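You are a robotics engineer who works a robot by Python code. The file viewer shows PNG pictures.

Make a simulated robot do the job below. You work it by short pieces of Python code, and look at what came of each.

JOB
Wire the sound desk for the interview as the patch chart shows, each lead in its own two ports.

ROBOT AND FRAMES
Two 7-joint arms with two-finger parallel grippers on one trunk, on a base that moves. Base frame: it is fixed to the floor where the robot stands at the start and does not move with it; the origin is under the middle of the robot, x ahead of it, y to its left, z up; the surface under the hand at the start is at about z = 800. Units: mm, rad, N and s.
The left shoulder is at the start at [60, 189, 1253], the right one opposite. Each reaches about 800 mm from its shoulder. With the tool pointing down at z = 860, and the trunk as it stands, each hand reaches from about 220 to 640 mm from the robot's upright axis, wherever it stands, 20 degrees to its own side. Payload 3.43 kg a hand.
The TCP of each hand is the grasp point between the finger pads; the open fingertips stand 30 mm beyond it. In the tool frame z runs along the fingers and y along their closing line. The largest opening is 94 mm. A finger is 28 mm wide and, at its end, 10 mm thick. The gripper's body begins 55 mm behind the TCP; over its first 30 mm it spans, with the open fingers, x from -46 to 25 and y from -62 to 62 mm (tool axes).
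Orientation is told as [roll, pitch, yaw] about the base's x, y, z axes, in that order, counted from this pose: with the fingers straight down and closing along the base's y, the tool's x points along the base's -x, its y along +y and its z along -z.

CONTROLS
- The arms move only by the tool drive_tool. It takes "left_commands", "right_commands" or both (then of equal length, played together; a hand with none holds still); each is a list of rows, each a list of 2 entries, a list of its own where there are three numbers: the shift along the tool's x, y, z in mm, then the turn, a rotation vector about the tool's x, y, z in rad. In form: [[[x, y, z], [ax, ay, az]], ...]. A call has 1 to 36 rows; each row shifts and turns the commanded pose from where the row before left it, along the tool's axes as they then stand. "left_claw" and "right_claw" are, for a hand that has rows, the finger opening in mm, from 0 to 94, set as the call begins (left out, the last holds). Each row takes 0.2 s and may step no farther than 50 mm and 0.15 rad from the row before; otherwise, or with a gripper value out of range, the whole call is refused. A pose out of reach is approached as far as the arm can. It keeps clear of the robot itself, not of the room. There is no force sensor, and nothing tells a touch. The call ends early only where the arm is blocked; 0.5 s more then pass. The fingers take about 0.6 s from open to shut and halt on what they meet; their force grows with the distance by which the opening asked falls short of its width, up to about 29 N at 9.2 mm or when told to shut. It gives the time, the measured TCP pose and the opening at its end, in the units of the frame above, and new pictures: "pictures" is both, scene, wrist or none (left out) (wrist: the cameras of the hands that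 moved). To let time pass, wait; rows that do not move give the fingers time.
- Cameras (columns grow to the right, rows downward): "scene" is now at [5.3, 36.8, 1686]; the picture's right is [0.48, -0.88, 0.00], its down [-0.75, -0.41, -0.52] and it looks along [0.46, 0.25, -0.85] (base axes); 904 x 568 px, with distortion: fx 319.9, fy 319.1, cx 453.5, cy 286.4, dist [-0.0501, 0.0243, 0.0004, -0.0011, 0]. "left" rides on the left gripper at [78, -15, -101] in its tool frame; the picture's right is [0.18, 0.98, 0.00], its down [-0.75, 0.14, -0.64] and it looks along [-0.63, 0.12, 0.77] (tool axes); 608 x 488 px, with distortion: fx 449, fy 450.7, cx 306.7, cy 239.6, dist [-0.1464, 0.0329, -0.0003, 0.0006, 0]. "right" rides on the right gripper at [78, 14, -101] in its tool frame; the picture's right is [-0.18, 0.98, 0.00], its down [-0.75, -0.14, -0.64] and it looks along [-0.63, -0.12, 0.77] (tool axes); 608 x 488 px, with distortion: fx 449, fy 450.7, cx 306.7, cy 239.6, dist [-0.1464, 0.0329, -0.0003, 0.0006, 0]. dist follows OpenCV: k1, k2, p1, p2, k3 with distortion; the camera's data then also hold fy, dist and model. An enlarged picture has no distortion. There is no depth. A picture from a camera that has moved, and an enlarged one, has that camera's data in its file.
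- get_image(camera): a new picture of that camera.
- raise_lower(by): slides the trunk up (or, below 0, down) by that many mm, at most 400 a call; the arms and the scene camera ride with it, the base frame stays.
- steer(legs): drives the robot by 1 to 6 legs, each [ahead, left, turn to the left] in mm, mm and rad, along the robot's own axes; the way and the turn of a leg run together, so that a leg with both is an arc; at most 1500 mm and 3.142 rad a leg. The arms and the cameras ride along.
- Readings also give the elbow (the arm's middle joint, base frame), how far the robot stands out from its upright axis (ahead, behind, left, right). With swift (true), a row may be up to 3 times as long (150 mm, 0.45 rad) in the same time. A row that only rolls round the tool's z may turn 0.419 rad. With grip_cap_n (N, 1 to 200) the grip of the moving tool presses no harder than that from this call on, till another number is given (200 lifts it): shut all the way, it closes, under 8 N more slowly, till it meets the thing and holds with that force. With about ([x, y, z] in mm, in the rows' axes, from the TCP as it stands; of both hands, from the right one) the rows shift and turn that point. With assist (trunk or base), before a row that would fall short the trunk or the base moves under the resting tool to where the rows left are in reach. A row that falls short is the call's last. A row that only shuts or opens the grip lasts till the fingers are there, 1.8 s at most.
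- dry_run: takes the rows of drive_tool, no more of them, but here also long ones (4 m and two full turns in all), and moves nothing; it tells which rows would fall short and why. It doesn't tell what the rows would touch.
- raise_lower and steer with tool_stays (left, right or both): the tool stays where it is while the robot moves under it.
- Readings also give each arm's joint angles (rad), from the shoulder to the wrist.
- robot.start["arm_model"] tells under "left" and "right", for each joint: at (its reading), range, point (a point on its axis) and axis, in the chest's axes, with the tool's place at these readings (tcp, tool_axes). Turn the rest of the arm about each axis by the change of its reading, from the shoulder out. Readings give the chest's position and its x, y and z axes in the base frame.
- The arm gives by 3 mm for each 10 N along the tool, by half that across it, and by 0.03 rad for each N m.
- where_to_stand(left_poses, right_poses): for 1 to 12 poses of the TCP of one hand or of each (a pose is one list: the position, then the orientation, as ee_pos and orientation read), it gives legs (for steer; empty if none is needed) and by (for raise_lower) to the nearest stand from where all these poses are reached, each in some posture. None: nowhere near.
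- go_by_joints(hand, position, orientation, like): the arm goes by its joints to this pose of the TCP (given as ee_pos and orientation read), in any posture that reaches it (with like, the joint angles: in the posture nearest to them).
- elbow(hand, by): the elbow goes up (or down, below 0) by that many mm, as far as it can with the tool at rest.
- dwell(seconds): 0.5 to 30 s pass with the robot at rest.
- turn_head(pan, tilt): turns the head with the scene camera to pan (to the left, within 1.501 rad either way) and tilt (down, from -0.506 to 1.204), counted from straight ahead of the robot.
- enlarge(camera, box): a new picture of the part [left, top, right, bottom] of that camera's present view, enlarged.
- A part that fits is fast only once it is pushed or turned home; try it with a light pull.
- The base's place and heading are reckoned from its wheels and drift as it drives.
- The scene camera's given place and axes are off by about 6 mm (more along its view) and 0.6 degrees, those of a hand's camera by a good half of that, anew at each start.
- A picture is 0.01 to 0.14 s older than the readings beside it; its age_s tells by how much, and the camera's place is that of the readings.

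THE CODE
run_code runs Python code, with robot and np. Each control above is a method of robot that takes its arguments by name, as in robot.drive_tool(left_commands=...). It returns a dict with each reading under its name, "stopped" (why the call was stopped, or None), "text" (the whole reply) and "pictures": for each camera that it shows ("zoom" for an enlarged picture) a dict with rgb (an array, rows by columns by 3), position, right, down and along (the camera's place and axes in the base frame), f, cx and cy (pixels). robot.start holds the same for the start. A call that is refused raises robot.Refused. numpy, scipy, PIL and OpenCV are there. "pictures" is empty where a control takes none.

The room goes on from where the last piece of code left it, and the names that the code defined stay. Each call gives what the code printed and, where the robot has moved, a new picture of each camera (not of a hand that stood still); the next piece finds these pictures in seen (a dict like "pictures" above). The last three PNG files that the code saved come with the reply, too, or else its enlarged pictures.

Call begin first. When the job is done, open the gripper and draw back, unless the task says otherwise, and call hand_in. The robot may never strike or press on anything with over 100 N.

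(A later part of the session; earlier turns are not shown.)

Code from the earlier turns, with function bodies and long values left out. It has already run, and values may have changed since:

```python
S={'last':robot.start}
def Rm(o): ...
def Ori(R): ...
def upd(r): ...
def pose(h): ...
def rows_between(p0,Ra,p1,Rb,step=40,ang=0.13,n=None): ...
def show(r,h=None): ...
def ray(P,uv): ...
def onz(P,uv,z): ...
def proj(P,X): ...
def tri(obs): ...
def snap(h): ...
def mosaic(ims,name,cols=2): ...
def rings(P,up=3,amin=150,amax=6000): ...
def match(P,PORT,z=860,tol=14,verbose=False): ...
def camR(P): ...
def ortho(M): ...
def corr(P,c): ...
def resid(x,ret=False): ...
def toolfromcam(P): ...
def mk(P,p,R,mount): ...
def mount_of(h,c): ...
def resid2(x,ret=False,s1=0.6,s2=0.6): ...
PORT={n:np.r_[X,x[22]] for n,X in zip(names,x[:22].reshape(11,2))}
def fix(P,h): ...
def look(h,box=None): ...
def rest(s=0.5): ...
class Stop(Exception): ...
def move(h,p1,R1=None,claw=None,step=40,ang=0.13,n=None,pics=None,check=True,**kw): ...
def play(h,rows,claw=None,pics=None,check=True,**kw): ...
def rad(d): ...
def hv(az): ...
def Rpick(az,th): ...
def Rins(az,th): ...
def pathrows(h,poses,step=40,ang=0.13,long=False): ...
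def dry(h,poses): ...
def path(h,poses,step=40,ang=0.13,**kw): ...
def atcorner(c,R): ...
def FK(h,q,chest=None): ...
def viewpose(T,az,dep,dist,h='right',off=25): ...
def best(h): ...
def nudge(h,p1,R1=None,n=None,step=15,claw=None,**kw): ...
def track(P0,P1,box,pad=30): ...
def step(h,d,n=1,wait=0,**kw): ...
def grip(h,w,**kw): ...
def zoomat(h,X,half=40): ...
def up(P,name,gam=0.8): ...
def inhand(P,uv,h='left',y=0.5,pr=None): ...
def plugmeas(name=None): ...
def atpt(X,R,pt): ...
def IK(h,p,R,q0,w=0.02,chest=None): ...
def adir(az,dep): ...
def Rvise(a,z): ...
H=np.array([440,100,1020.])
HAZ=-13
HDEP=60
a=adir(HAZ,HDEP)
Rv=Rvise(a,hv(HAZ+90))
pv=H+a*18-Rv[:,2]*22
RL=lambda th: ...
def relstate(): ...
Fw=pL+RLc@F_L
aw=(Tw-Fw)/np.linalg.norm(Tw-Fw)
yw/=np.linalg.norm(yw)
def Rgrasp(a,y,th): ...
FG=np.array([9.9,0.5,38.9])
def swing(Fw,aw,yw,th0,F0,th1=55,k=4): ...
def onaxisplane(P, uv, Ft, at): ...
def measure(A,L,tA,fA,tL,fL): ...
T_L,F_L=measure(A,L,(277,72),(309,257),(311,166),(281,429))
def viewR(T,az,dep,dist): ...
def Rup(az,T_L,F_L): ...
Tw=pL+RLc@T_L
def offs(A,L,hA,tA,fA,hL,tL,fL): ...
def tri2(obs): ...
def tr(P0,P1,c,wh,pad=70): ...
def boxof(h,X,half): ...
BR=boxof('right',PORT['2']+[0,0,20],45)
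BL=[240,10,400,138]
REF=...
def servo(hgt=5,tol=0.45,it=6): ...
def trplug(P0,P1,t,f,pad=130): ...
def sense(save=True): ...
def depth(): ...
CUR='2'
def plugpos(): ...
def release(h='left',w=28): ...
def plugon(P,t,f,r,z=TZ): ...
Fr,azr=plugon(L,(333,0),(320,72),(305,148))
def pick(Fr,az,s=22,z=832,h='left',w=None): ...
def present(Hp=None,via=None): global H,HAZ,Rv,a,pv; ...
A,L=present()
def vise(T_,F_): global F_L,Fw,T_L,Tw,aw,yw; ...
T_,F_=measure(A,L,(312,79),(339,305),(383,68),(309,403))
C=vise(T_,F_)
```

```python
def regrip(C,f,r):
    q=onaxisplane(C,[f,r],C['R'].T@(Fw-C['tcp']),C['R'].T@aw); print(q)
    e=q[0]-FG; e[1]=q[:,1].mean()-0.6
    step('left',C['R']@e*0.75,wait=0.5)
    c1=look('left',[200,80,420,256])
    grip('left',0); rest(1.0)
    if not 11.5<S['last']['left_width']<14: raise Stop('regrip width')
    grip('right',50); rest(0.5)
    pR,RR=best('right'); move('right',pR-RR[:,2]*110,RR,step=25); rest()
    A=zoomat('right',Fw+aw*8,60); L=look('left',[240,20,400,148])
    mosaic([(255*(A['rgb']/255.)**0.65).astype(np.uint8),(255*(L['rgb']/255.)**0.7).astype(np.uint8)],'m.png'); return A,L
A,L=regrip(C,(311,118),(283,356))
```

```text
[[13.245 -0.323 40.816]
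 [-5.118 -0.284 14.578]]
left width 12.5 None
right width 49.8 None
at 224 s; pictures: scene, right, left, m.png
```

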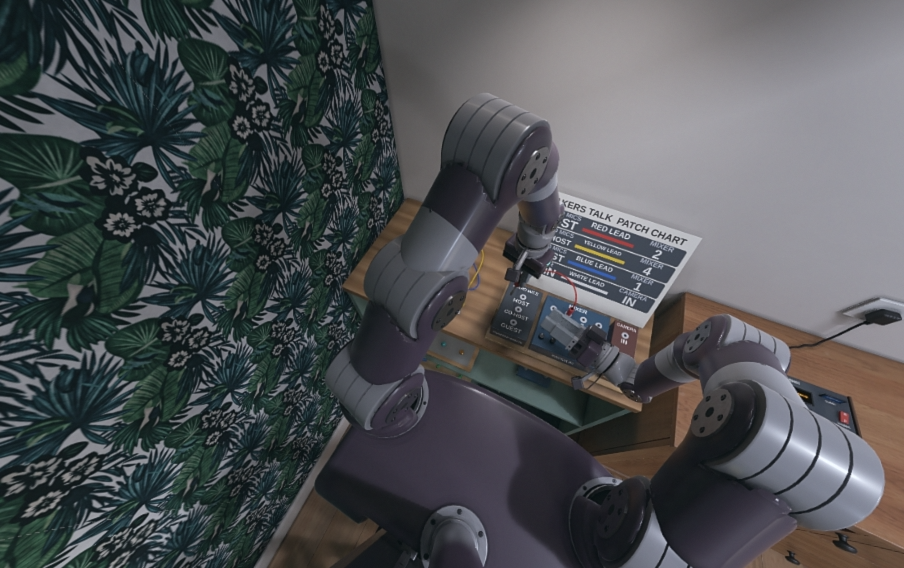

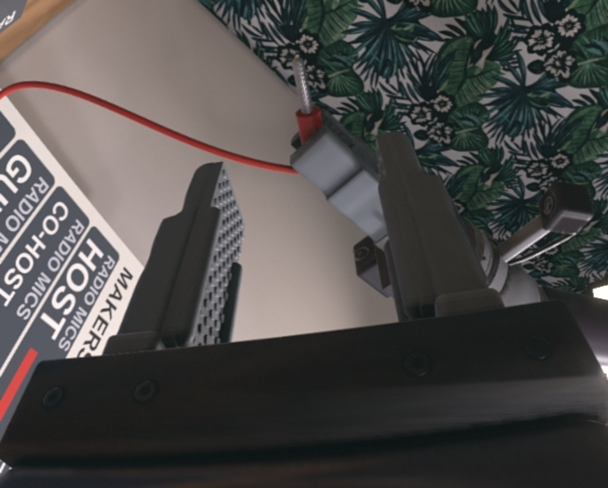

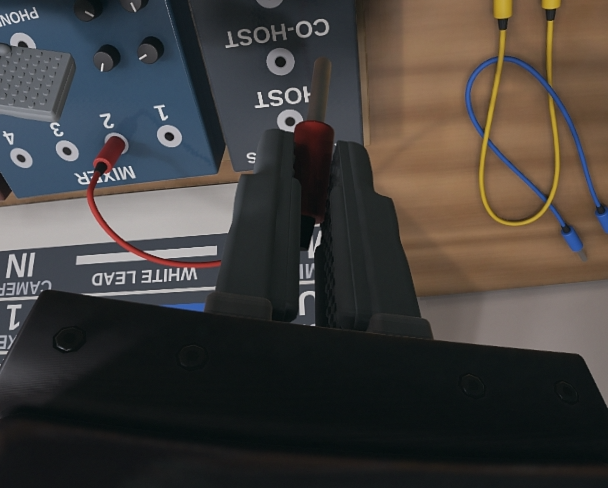

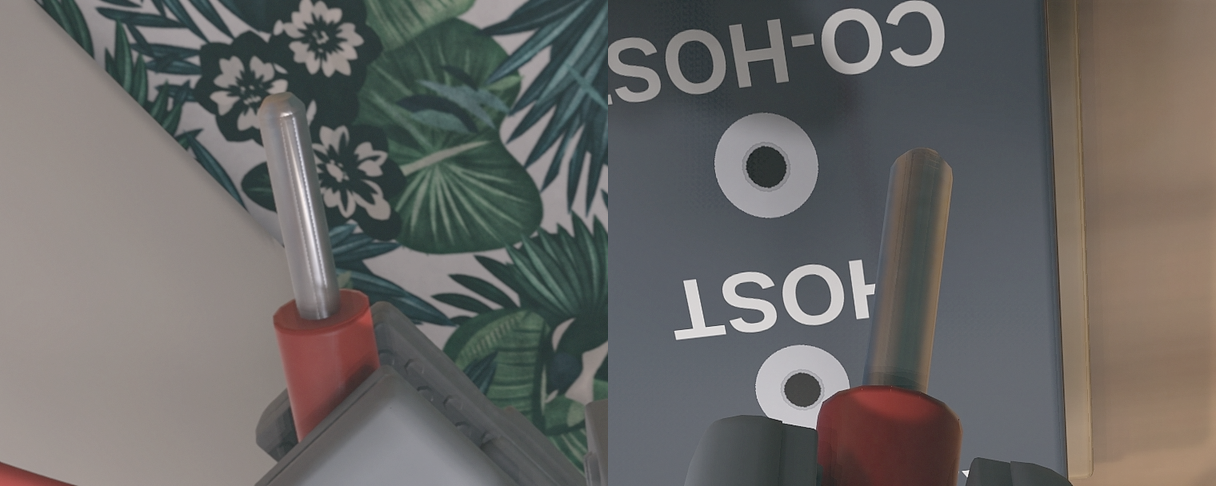

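```python
def hover(port,az,vaz=65,vdep=20,vdist=370,viaL=None,viaR=None):
    global CUR,BR,BL
    CUR=port; X=PORT[port]
    vp=viewpose(X+[0,0,15],vaz,vdep,vdist); print('view',vp[0])
    pr,Rr=best('right')
    path('right',(viaR if viaR is not None else [(pr-[20,100,-20],Rr)])+[vp],claw=80,step=30,ang=0.1)
    Ri=Rup(az,T_L,F_L); pL,RLc=best('left'); Tw=pL+RLc@T_L
    seq=[atpt(Tw+[15,0,-10],Rup(HAZ,T_L,F_L),T_L)]+[atpt(v,Rup(va,T_L,F_L),T_L) for v,va in (viaL or [])]+[atpt(X+[-6,0,60],Ri,T_L),atpt(X+[0,0,12],Ri,T_L)]
    path('left',seq,step=15,ang=0.06); rest(); show(S['last'])
    return views()
def views():
    global BR,BL
    BR=boxof('right',PORT[CUR]+[0,0,22],45); BL=[240,10,400,138]
    A=look('right',BR); L=look('left',BL)
    mosaic([(255*(A['rgb']/255.)**0.8).astype(np.uint8),(255*(L['rgb']/255.)**0.8).astype(np.uint8)],'m.png')
    p,R=best('left'); print('pred right',proj(A,[PORT[CUR],p+R@T_L,p+R@F_L]).round().tolist(),'left',proj(L,[PORT[CUR],p+R@T_L,p+R@F_L]).round().tolist())
    return A,L
T_L,F_L=measure(A,L,(279,97),(321,311),(316,157),(283,421))
A,L=hover('HOST',-5)
```

```text
T [27.18   0.721 62.054] [0.9, 0.9] F [10.14   0.423 37.812] [1.1, 1.1] len 29.63 theta 54.9 side 0.6
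view [ 423.866 -113.364  986.372]
left [499.7, 82.0, 937.5] [0.001, -0.615, -0.09] w 12.4 q [-0.295, 0.726, 0.456, 1.834, 0.253, -0.496, -0.056]
right [423.7, -113.2, 985.6] [-0.001, -0.786, 1.253] w 79.7 q [0.192, 0.323, 0.99, 1.541, -1.733, -0.791, 0.405]
t 233.1 stopped None chest [1.4, -0.6, 1222.9]
pred right [[290.0, 113.0], [309.0, 174.0], [334.0, 363.0]] left [[332.0, 131.0], [311.0, 204.0], [277.0, 467.0]]
at 233 s; pictures: scene, right, left, m.png
```

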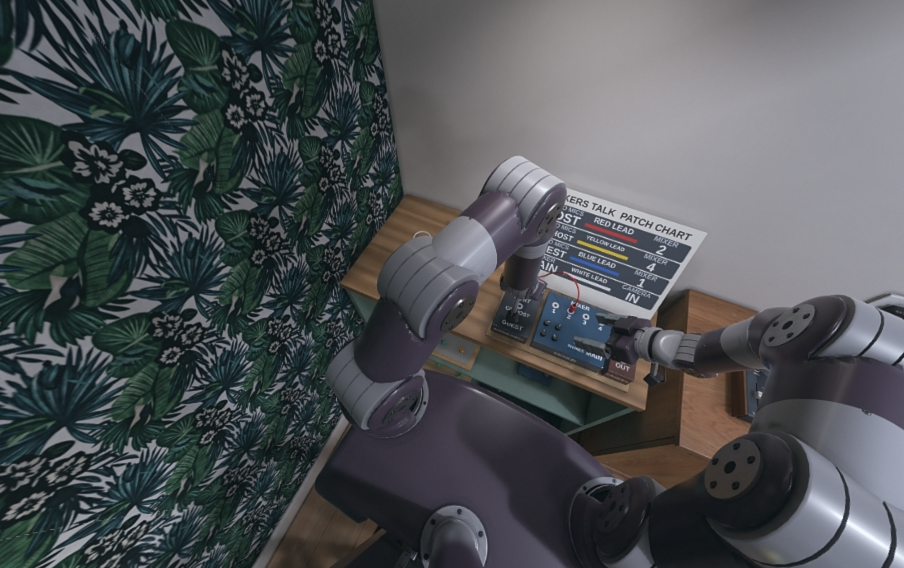

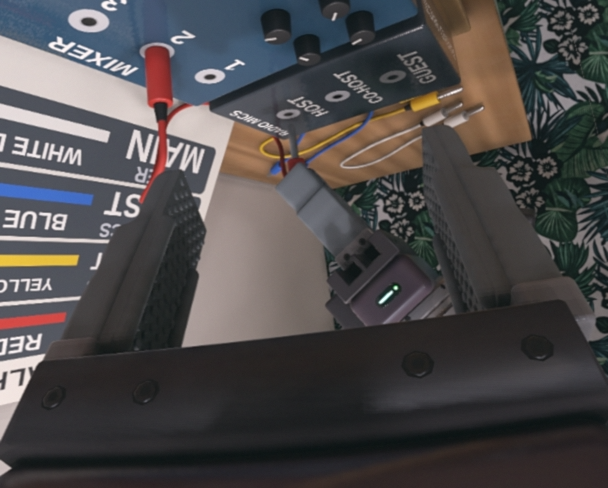

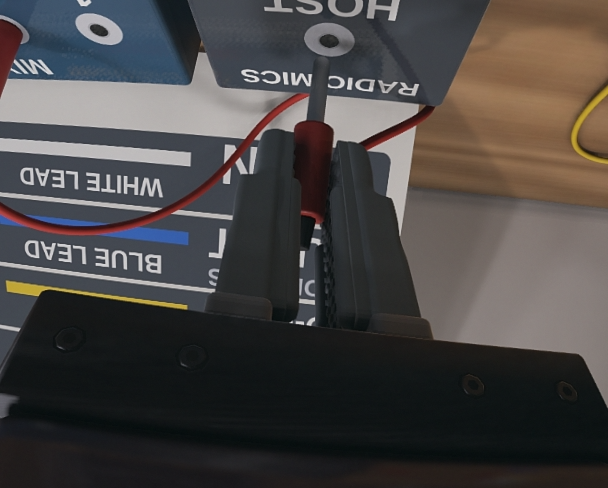

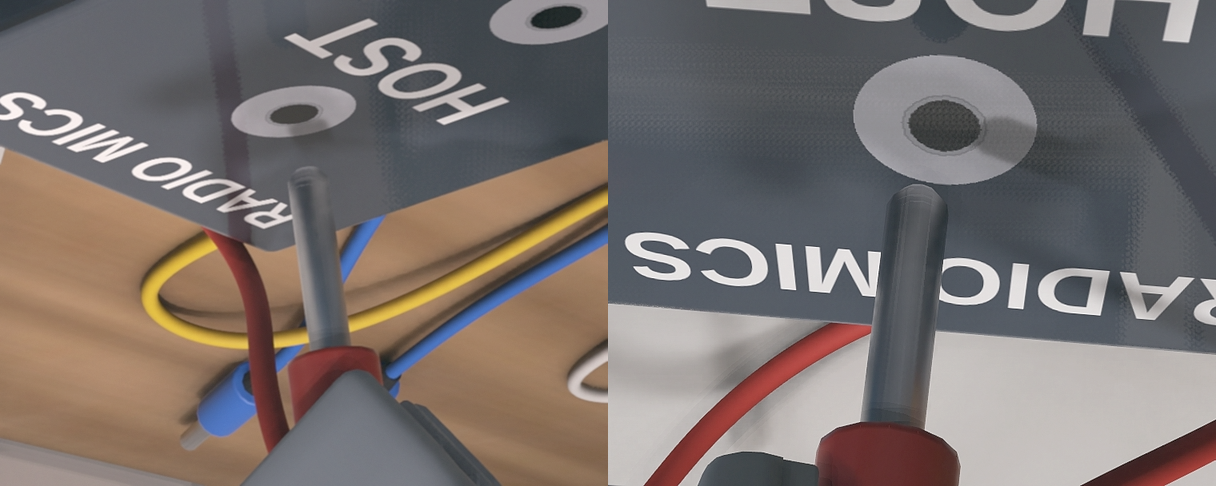

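```python
def setref(A,L,hA,tA,fA,hL,tL,fL):
    global REF
    Hh,T,F=offs(A,L,hA,tA,fA,hL,tL,fL)
    REF=dict(A=A,L=L,hA=np.array(hA,float),tA=np.array(tA,float),fA=np.array(fA,float),hL=np.array(hL,float),tL=np.array(tL,float),BR=BR,BL=BL)
def enter():
    global ZREF
    d=servo(hgt=5,tol=0.55,it=7)
    if np.hypot(d[0],d[1])>0.9 or abs(d[2]-5)>3: raise Stop('not aligned')
    p,R=best('left'); ZREF=p-d-[0,0,30]   # TCP place with the plug home
    step('left',(0,0,-d[2]-6),n=4,wait=0.5); print('to go',best('left')[0]-ZREF)
    mosaic([look('right',BR),look('left',BL)],'n.png')
setref(A,L,(294,113),(307,171),(335,362),(337,123),(311,193),(281,458))
enter()
```

```text
hole [514.315  82.864 860.236] 0.28 tip-hole [-1.784 -1.868 10.206] 0.35 lean deg [ 0.646 -0.213] 0.34 len 29.9
tip-hole [-1.78 -1.87 10.21] q [1. 1. 1.] 0.28 0.35
tip-hole [-0.39  0.16  5.85] q [1.   1.   0.99] 0.05 0.13
to go [ 0.818  0.229 25.028]
at 236 s; pictures: scene, left, m.png, n.png
```

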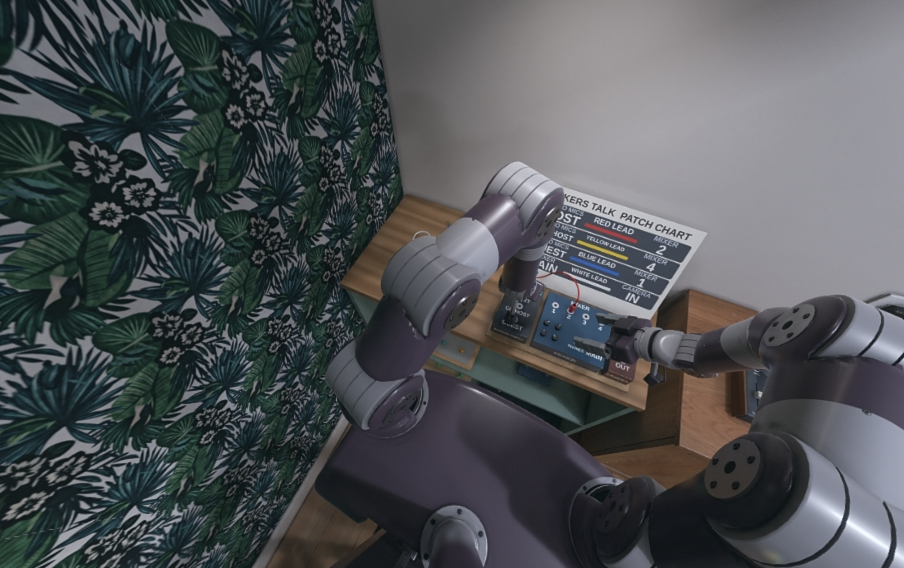

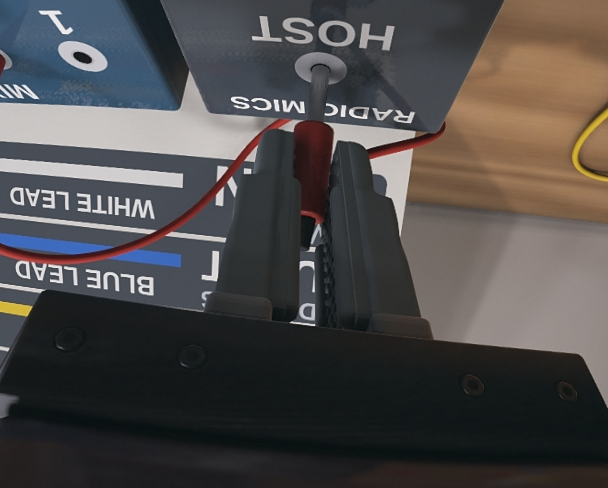

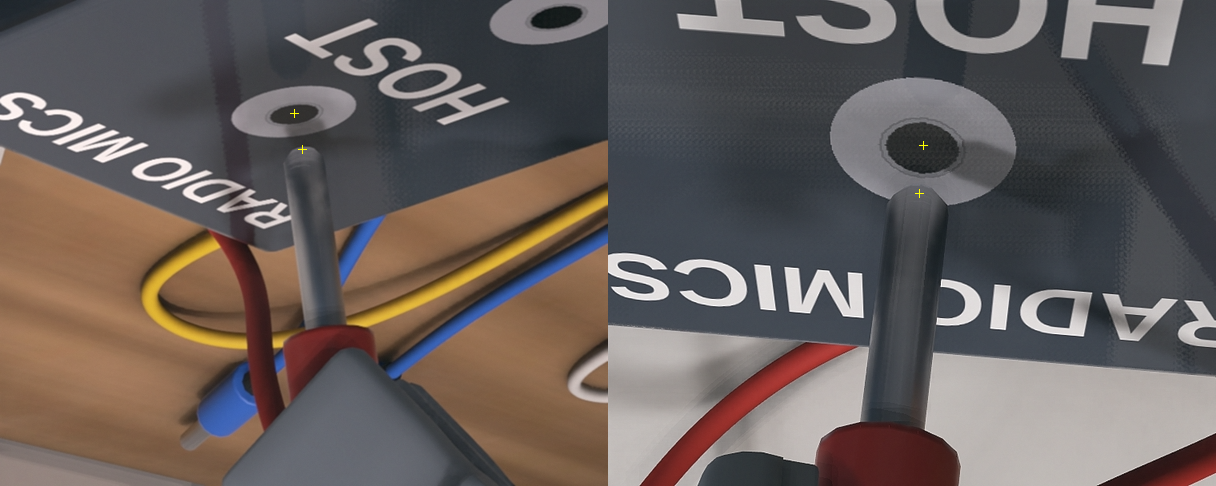

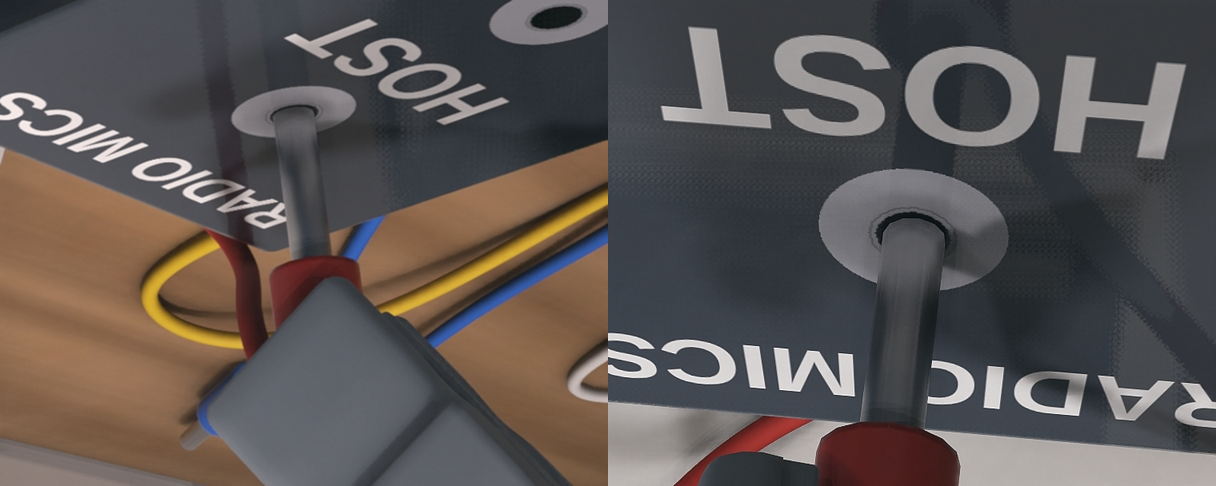

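```python
def home(over=6.5):
    cmd=24.0; ims=[]
    for dz in (6,6,4,4,3,3,2.5,2):
        dz=min(dz,cmd+over)
        if dz<=0: break
        step('left',(0,0,-dz),n=2,wait=0.5); cmd-=dz; e=best('left')[0]-ZREF; print('cmd',cmd,'meas',e.round(1))
        if cmd<2: ims.append(look('right',BR))
        if e[2]-cmd>9: mosaic([look('right',BR),look('left',BL)],'n.png'); raise Stop('lag')
    for dz in (4,3.5):
        step('left',(0,0,dz),n=2,wait=0.5); cmd+=dz; e=best('left')[0]-ZREF; print('cmd',cmd,'meas',e.round(1))
    ims.append(look('right',BR)); mosaic([(255*(i['rgb'][30:330,150:450]/255.)**0.7).astype(np.uint8) for i in ims],'n.png',5)
home()
```

```text
cmd 18.0 meas [ 0.9  0.5 19.4]
cmd 12.0 meas [ 1.4  1.4 15.4]
cmd 8.0 meas [ 0.3  1.6 12. ]
cmd 4.0 meas [1.1 1.1 7.9]
cmd 1.0 meas [1.1 0.6 7.6]
cmd -2.0 meas [0.6 0.3 3.9]
cmd -4.5 meas [0.8 0.8 0.4]
cmd -6.5 meas [1.1 0.5 0.4]
cmd -2.5 meas [1.  1.2 0.6]
cmd 1.0 meas [1.2 0.6 0.2]
at 248 s; pictures: scene, left, n.png
```

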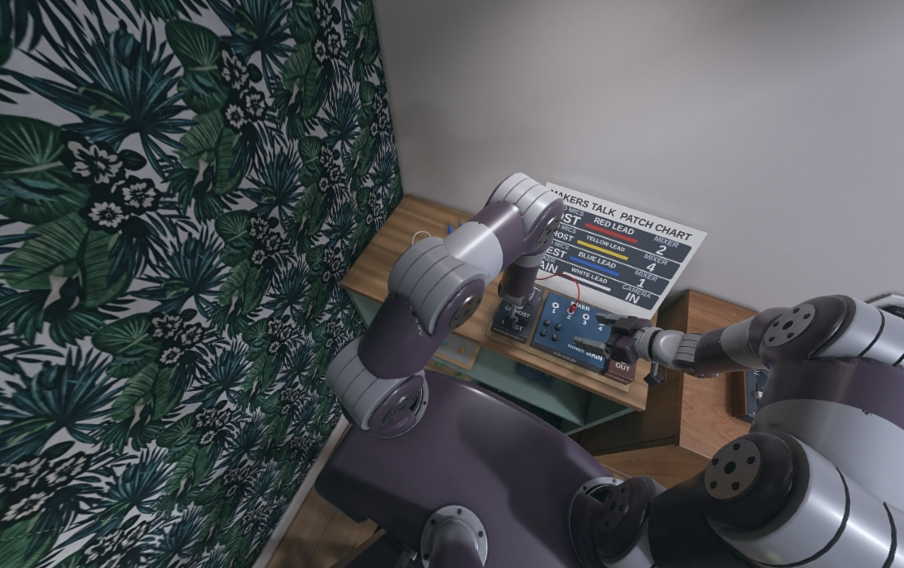

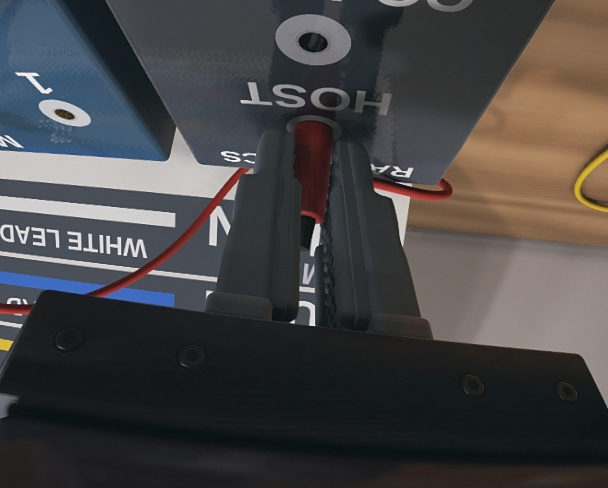

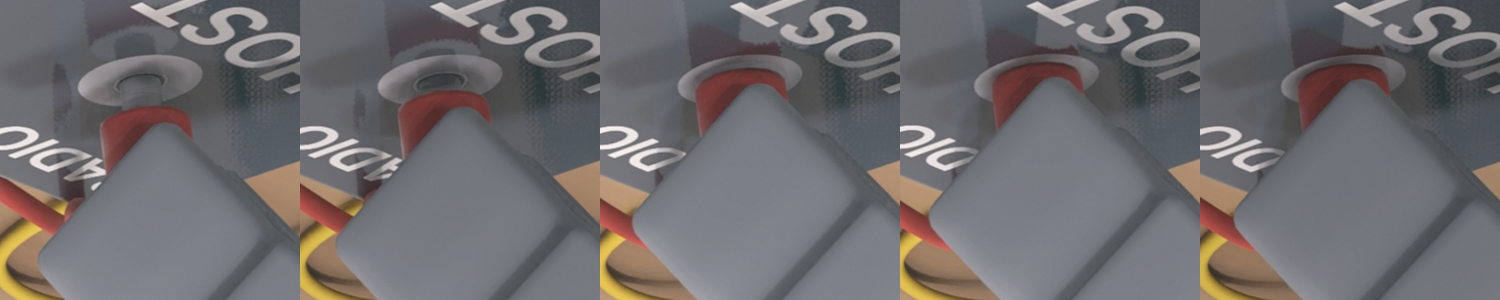

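```python
ims=[look('right',BR)]
step('left',(0,0,-9.5),n=4,wait=0.5); ims.append(look('right',BR)); print(best('left')[0]-ZREF)
step('left',(0,0,8.5),n=4,wait=0.5); ims.append(look('right',BR))
release(); rest(); ims.append(look('right',BR))
mosaic([(255*(i['rgb'][30:330,150:450]/255.)**0.7).astype(np.uint8) for i in ims],'n.png',5)
path('left',[((440,160,1000),Rins(-4.5,55)),((440,160,1000),Rpick(175.5,0)),((490,280,950),Rpick(190,0))],claw=94); rest(); show(S['last'],'left')
L=look('left'); Lz=look('left',[150,0,470,256]); up(Lz,'a.png')
```

```text
[1.1   1.554 0.355]
left width 27.9 None
left [491.5, 279.2, 948.8] [0.001, 0.001, 0.174] w 93.8 q [0.208, 0.892, 0.204, 1.553, 0.002, 0.49, -0.035]
t 258.3 stopped None chest [2.2, -0.5, 1236.1]
at 258 s; pictures: scene, left, n.png, a.png
```

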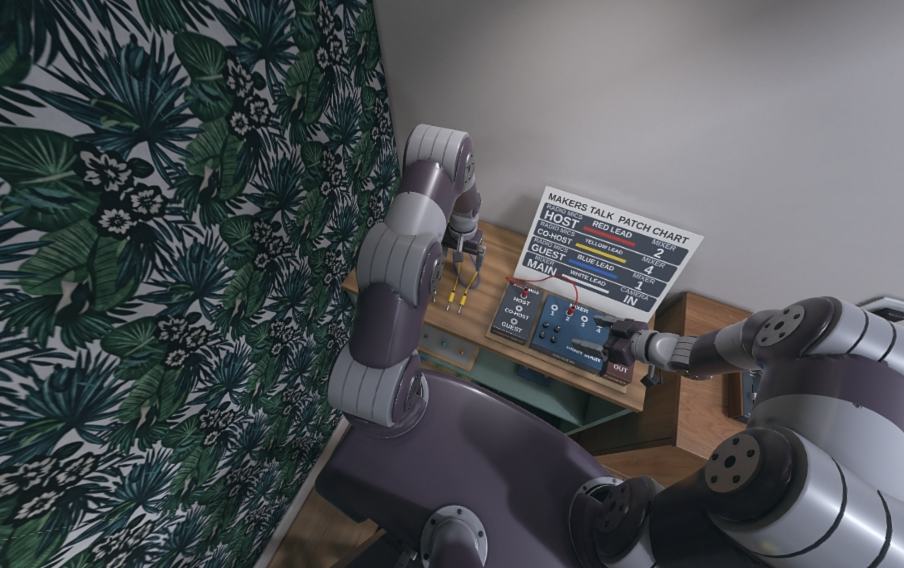

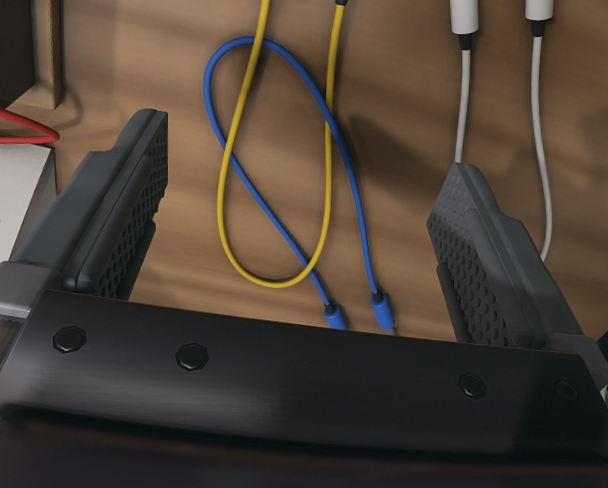

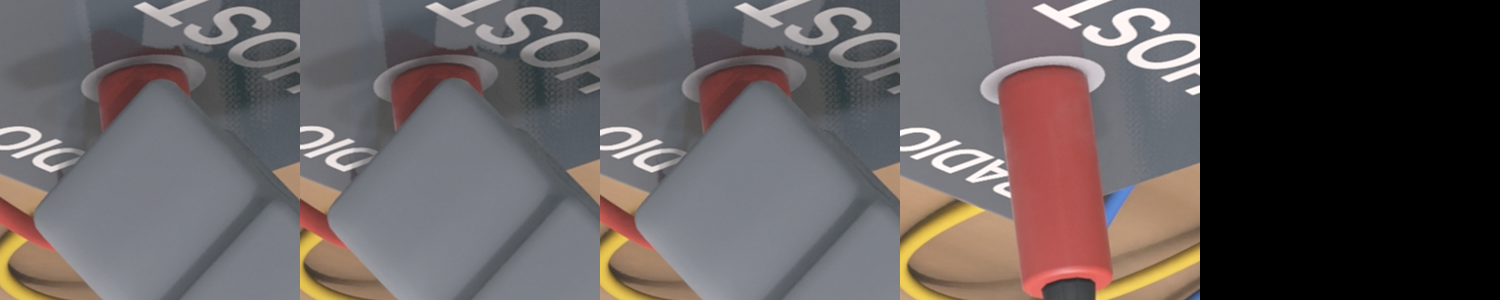

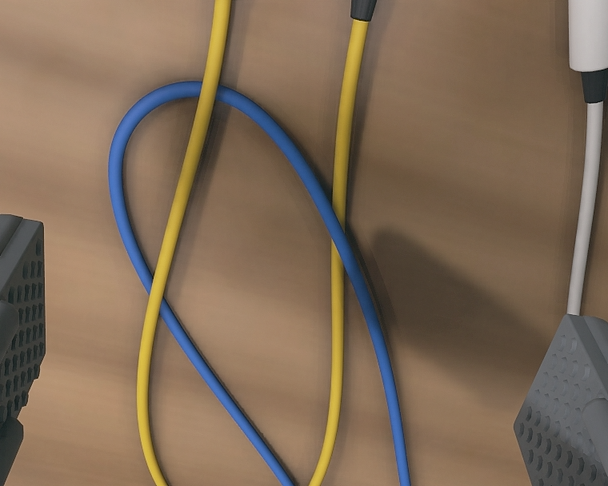

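```python
q=onz(L,[(340,5),(329,120),(328,185),(326,215),(320,250),(312,270),(360,215),(275,215)],804); print(q)
pp=q[3]; d=q[2]-q[4]; azp=np.degrees(np.arctan2(d[1],d[0]))%360; print(azp)
Rg=Rpick(azp,0)
path('left',[(np.r_[pp[:2],900],Rg),(np.r_[pp[:2],856],Rg)],claw=20,step=20); rest(); show(S['last'],'left')
L2=look('left')
```

```text
[[458.477 284.757 804.   ]
 [520.764 304.337 804.   ]
 [563.637 321.455 804.   ]
 [586.911 329.629 804.   ]
 [618.32  337.815 804.   ]
 [639.505 339.738 804.   ]
 [578.461 351.635 804.   ]
 [599.503 296.655 804.   ]]
196.6559569637001
left [585.8, 330.6, 856.9] [0.0, 0.002, 0.29] w 19.9 q [0.264, 1.527, -0.016, 0.792, 0.002, 0.84, 0.028]
t 261.7 stopped None chest [1.9, -0.8, 1235.8]
at 262 s; pictures: scene, left
```

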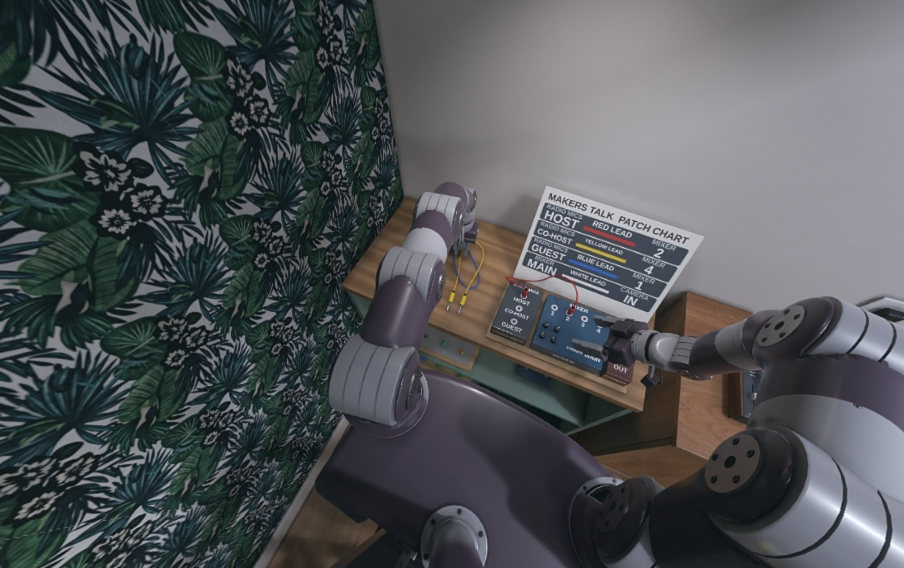

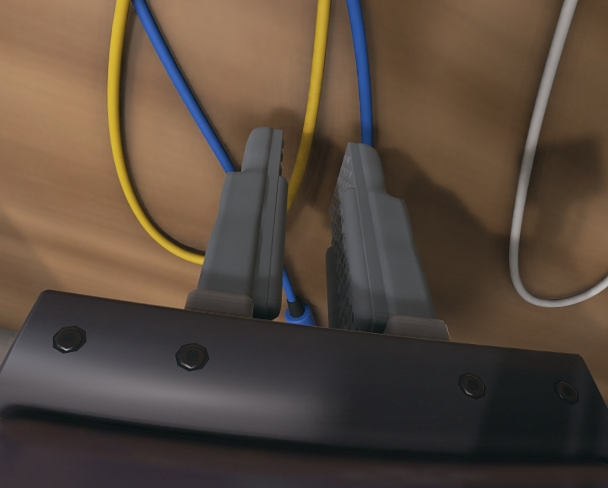

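```python
for nm,pts in {'yellow':[(316,80),(308,135),(301,170),(293,198)],'blueL':[(362,70),(366,140)],'blueR':[(230,165),(288,275)]}.items():
    print(nm,((onz(L2,pts,803.5)-L2['tcp'])@L2['R'])[:,:2].round(1).tolist())
Y=onz(L2,[(308,135),(301,170)],803.5); pp=(Y[0]+Y[1])/2; print(pp)
```

```text
yellow [[22.8, -0.9], [1.0, 0.4], [-14.9, 0.6], [-29.0, -0.2]]
blueL [[29.6, 14.2], [3.2, 22.8]]
blueR [[-17.9, -27.9], [-74.3, 5.1]]
[592.7   332.886 803.5  ]
at 262 s; pictures: none, as the robot has not moved
```

```python
nudge('left',np.r_[pp[:2]+[0.3,0],842],Rg,claw=14); rest()
p,R=best('left'); e=np.r_[pp[:2],833]-p; e[:2]*=0.6; step('left',e,n=2,wait=0.5); print(best('left')[0])
for i in range(2):
    step('left',(0,0,-1.5),wait=0.5); print(best('left')[0])
a0=look('left')
grip('left',0); rest(1.0); print(S['last']['left_width'])
step('left',(0,0,25),n=5,wait=0.5); print(S['last']['left_width']); mosaic([a0,look('left')],'m.png')
```

```text
[591.808 334.776 832.235]
[592.611 334.788 831.959]
[592.278 334.566 830.079]
left width 3.6 None
3.6
3.6
at 270 s; pictures: scene, left, m.png
```

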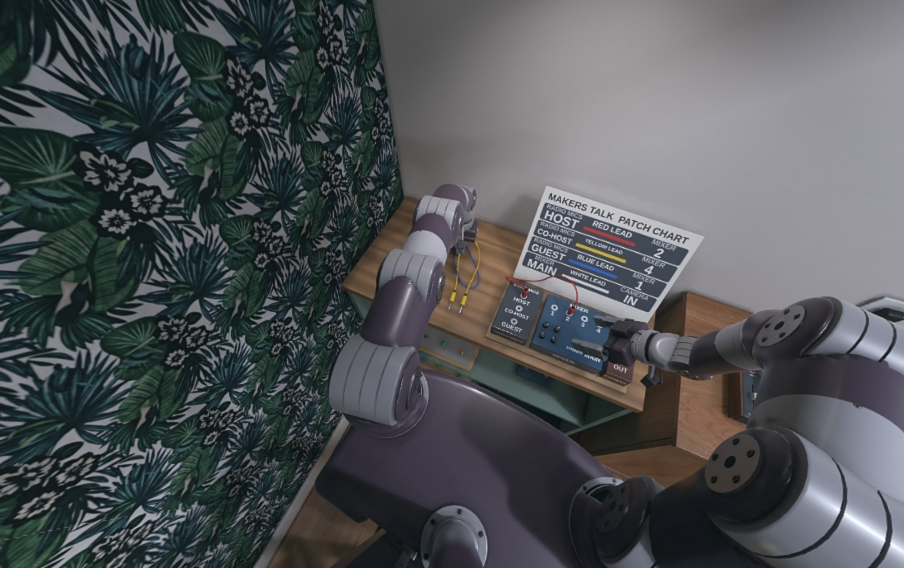

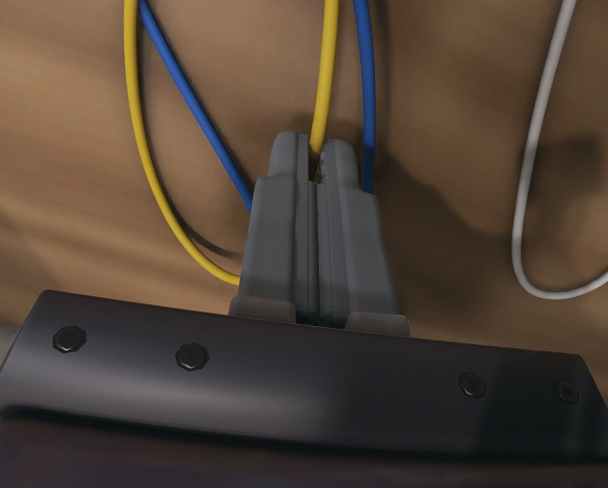

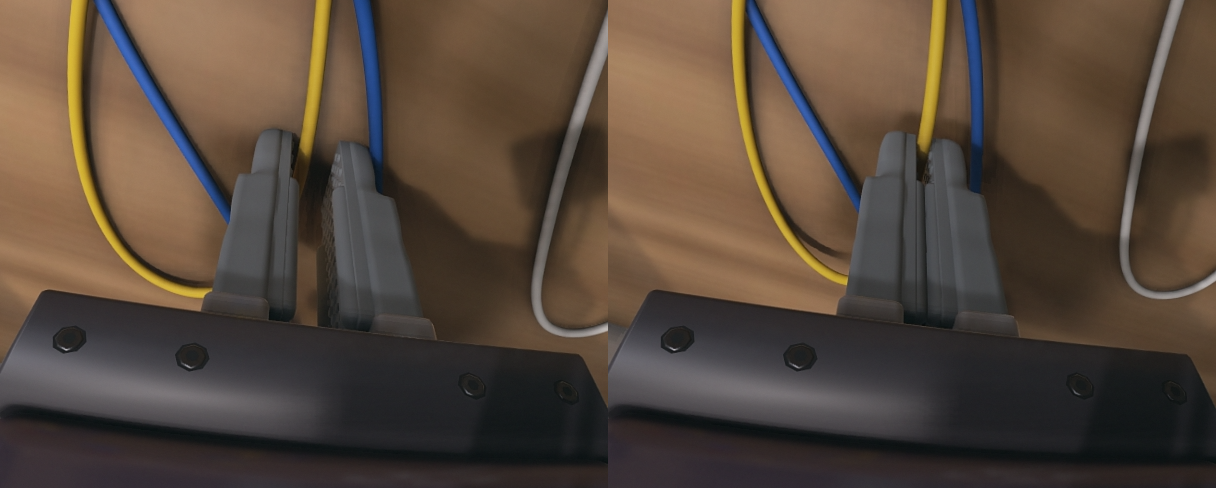

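```python
CT=np.array([0,0,27.])
path('left',[atpt((625,338,880),Rpick(azp,-20),CT)],step=8,ang=0.04); rest(); show(S['last'],'left')
z=look('scene',[410,215,530,330]); up(z,'a.png')
```

```text
left [615.1, 337.7, 905.8] [0.001, -0.347, 0.295] w 3.6 q [0.257, 1.197, 0.162, 1.131, -0.047, 0.304, 0.082]
t 272.8 stopped None chest [1.8, -0.8, 1235.8]
at 273 s; pictures: scene, left, a.png
```

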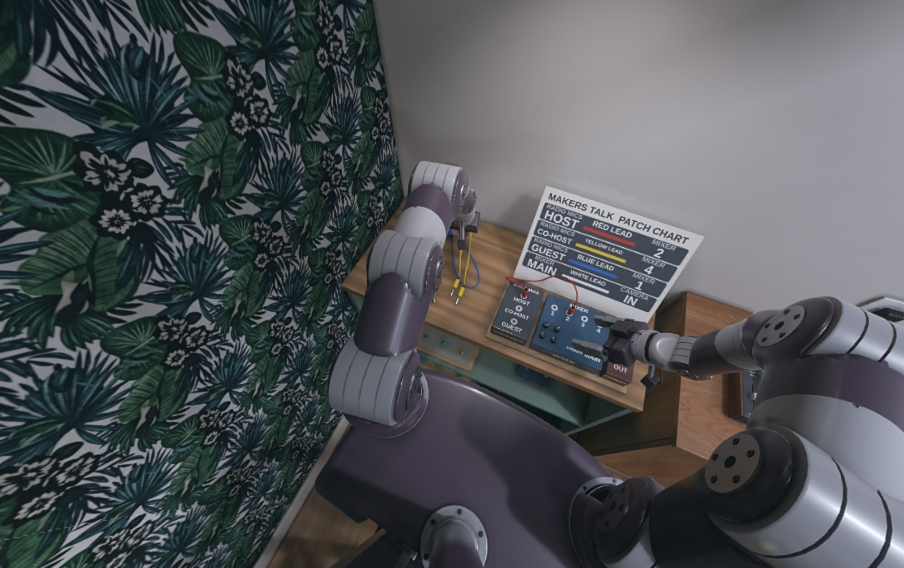

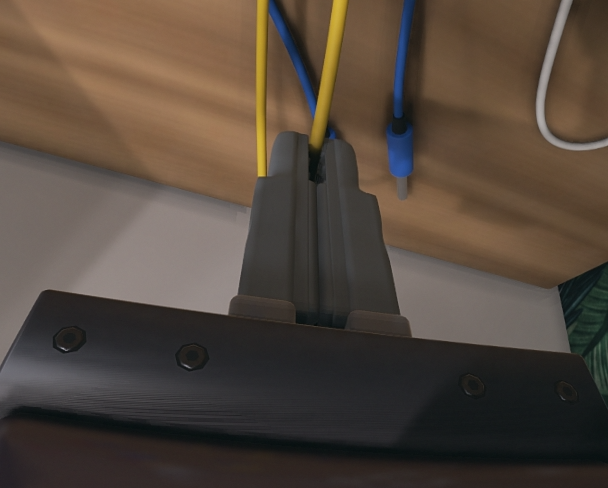

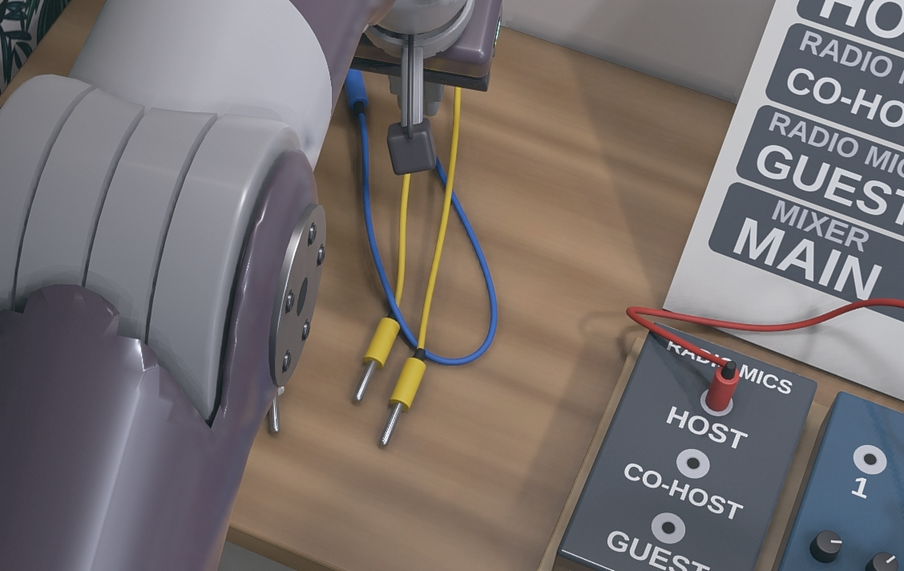

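```python
path('left',[atpt((615,325,950),Rpick(azp,-25),CT)],step=8,ang=0.04); rest(1); 
z=look('scene',[410,215,530,330]); up(z,'a.png')
```

```text
at 277 s; pictures: scene, left, a.png
```

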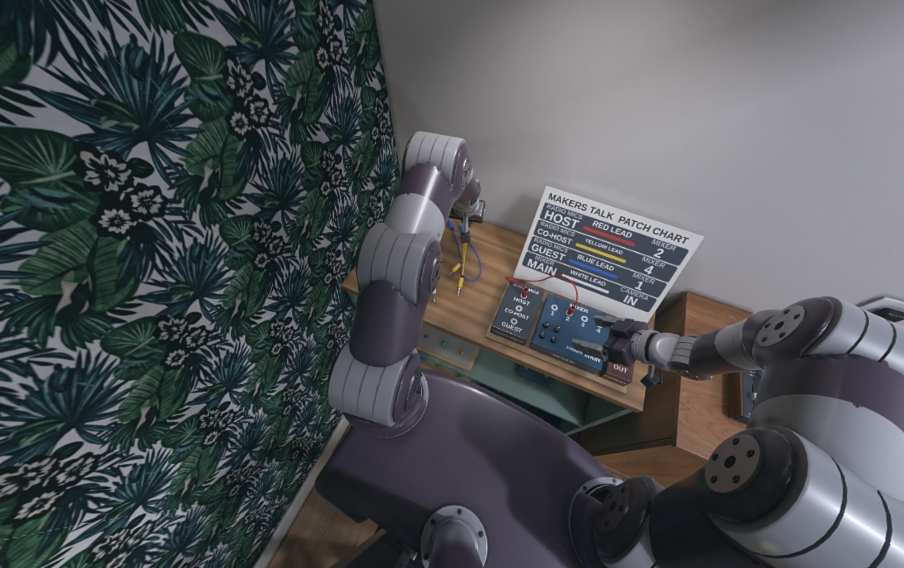

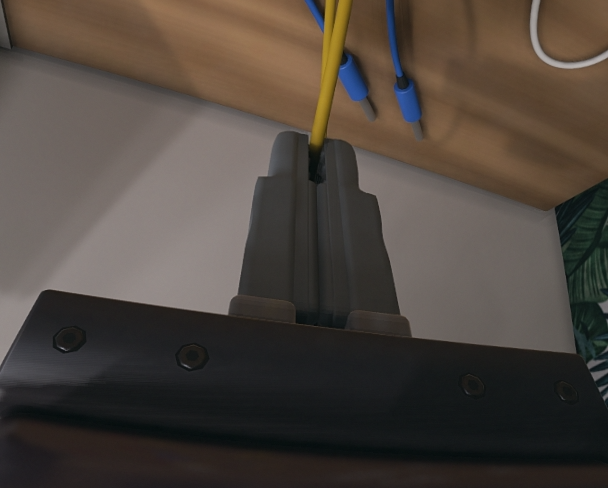

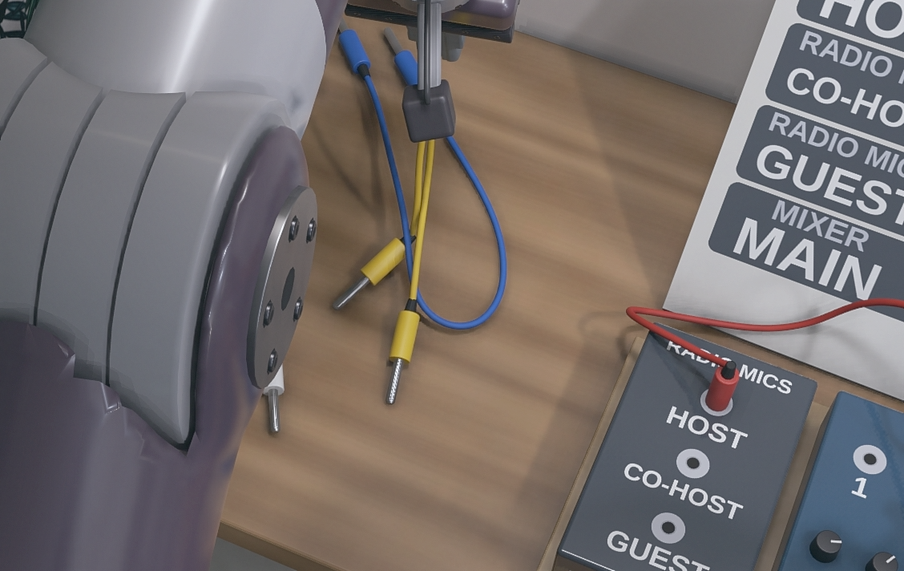

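```python
print(onz(z,[(405,243),(335,306),(413,305),(391,402),(350,45),(388,30)],812))
path('left',[atpt((585,318,985),Rpick(azp,-15),CT),atpt((560,310,1030),Rpick(azp,-5),CT)],step=8,ang=0.04); rest(1); 
z=look('scene',[410,215,530,330]); up(z,'a.png')
```

```text
[[557.028 311.25  812.   ]
 [490.622 327.482 812.   ]
 [515.765 283.292 812.   ]
 [444.724 261.209 812.   ]
 [693.738 429.638 812.   ]
 [719.93  412.396 812.   ]]
at 282 s; pictures: scene, left, a.png
```

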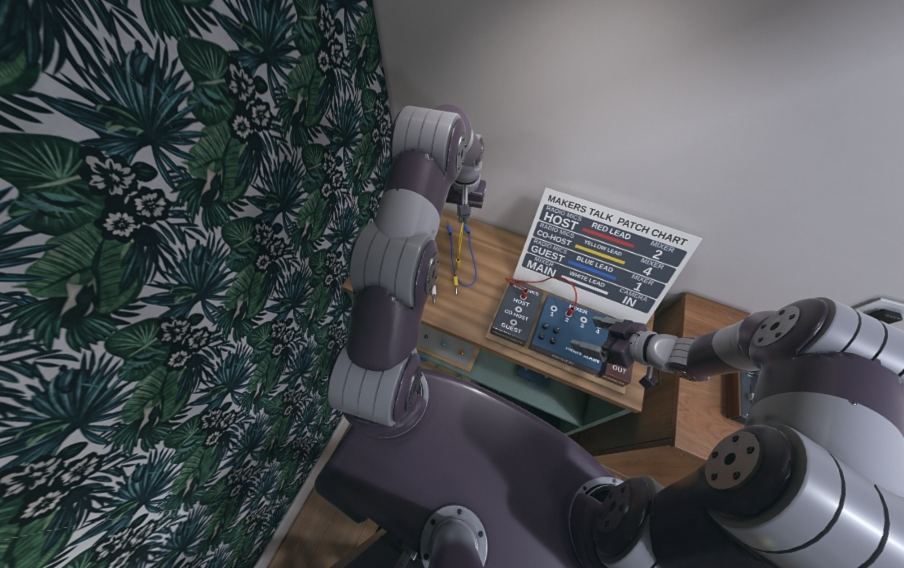

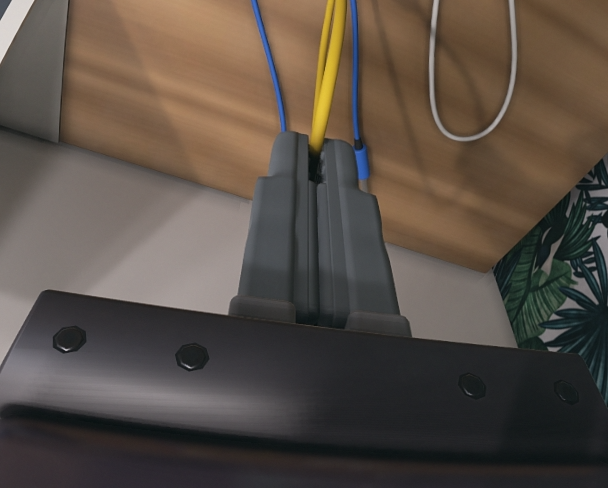

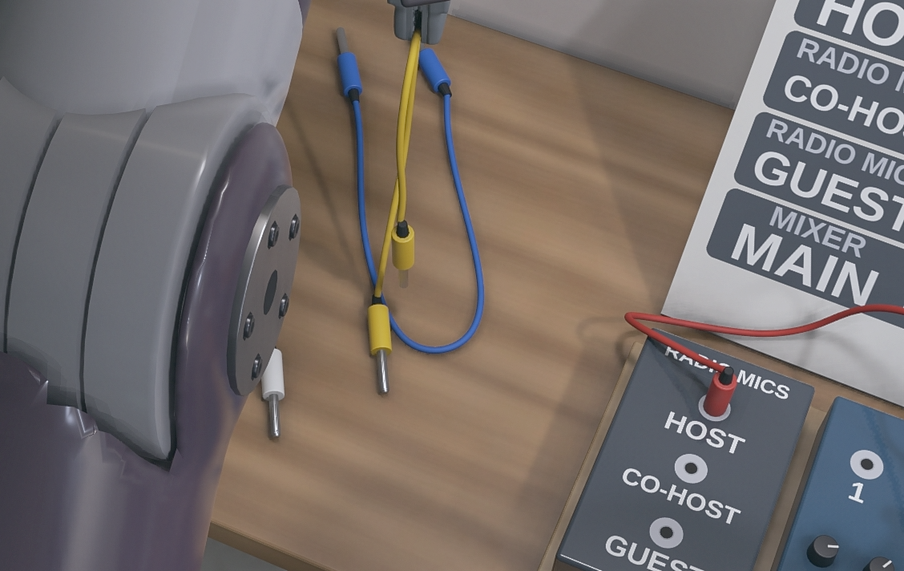

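```python
path('left',[atpt((520,300,1110),Rpick(192,-10),CT),atpt((500,285,1175),Rpick(190,-15),CT),atpt((420,200,1175),Rpick(182,-5),CT)],step=10,ang=0.04); rest(3); show(S['last'],'left')
z=look('scene',[410,215,530,330]); up(z,'a.png')
A=look('right'); up(A,'b.png')
```

```text
left [416.3, 200.2, 1202.2] [-0.003, -0.082, 0.033] w 3.4 q [0.031, 0.159, 0.143, 1.946, 0.003, 0.812, 0.0]
t 294.0 stopped None chest [1.6, 0.6, 1251.0]
at 295 s; pictures: scene, left, a.png, b.png
```

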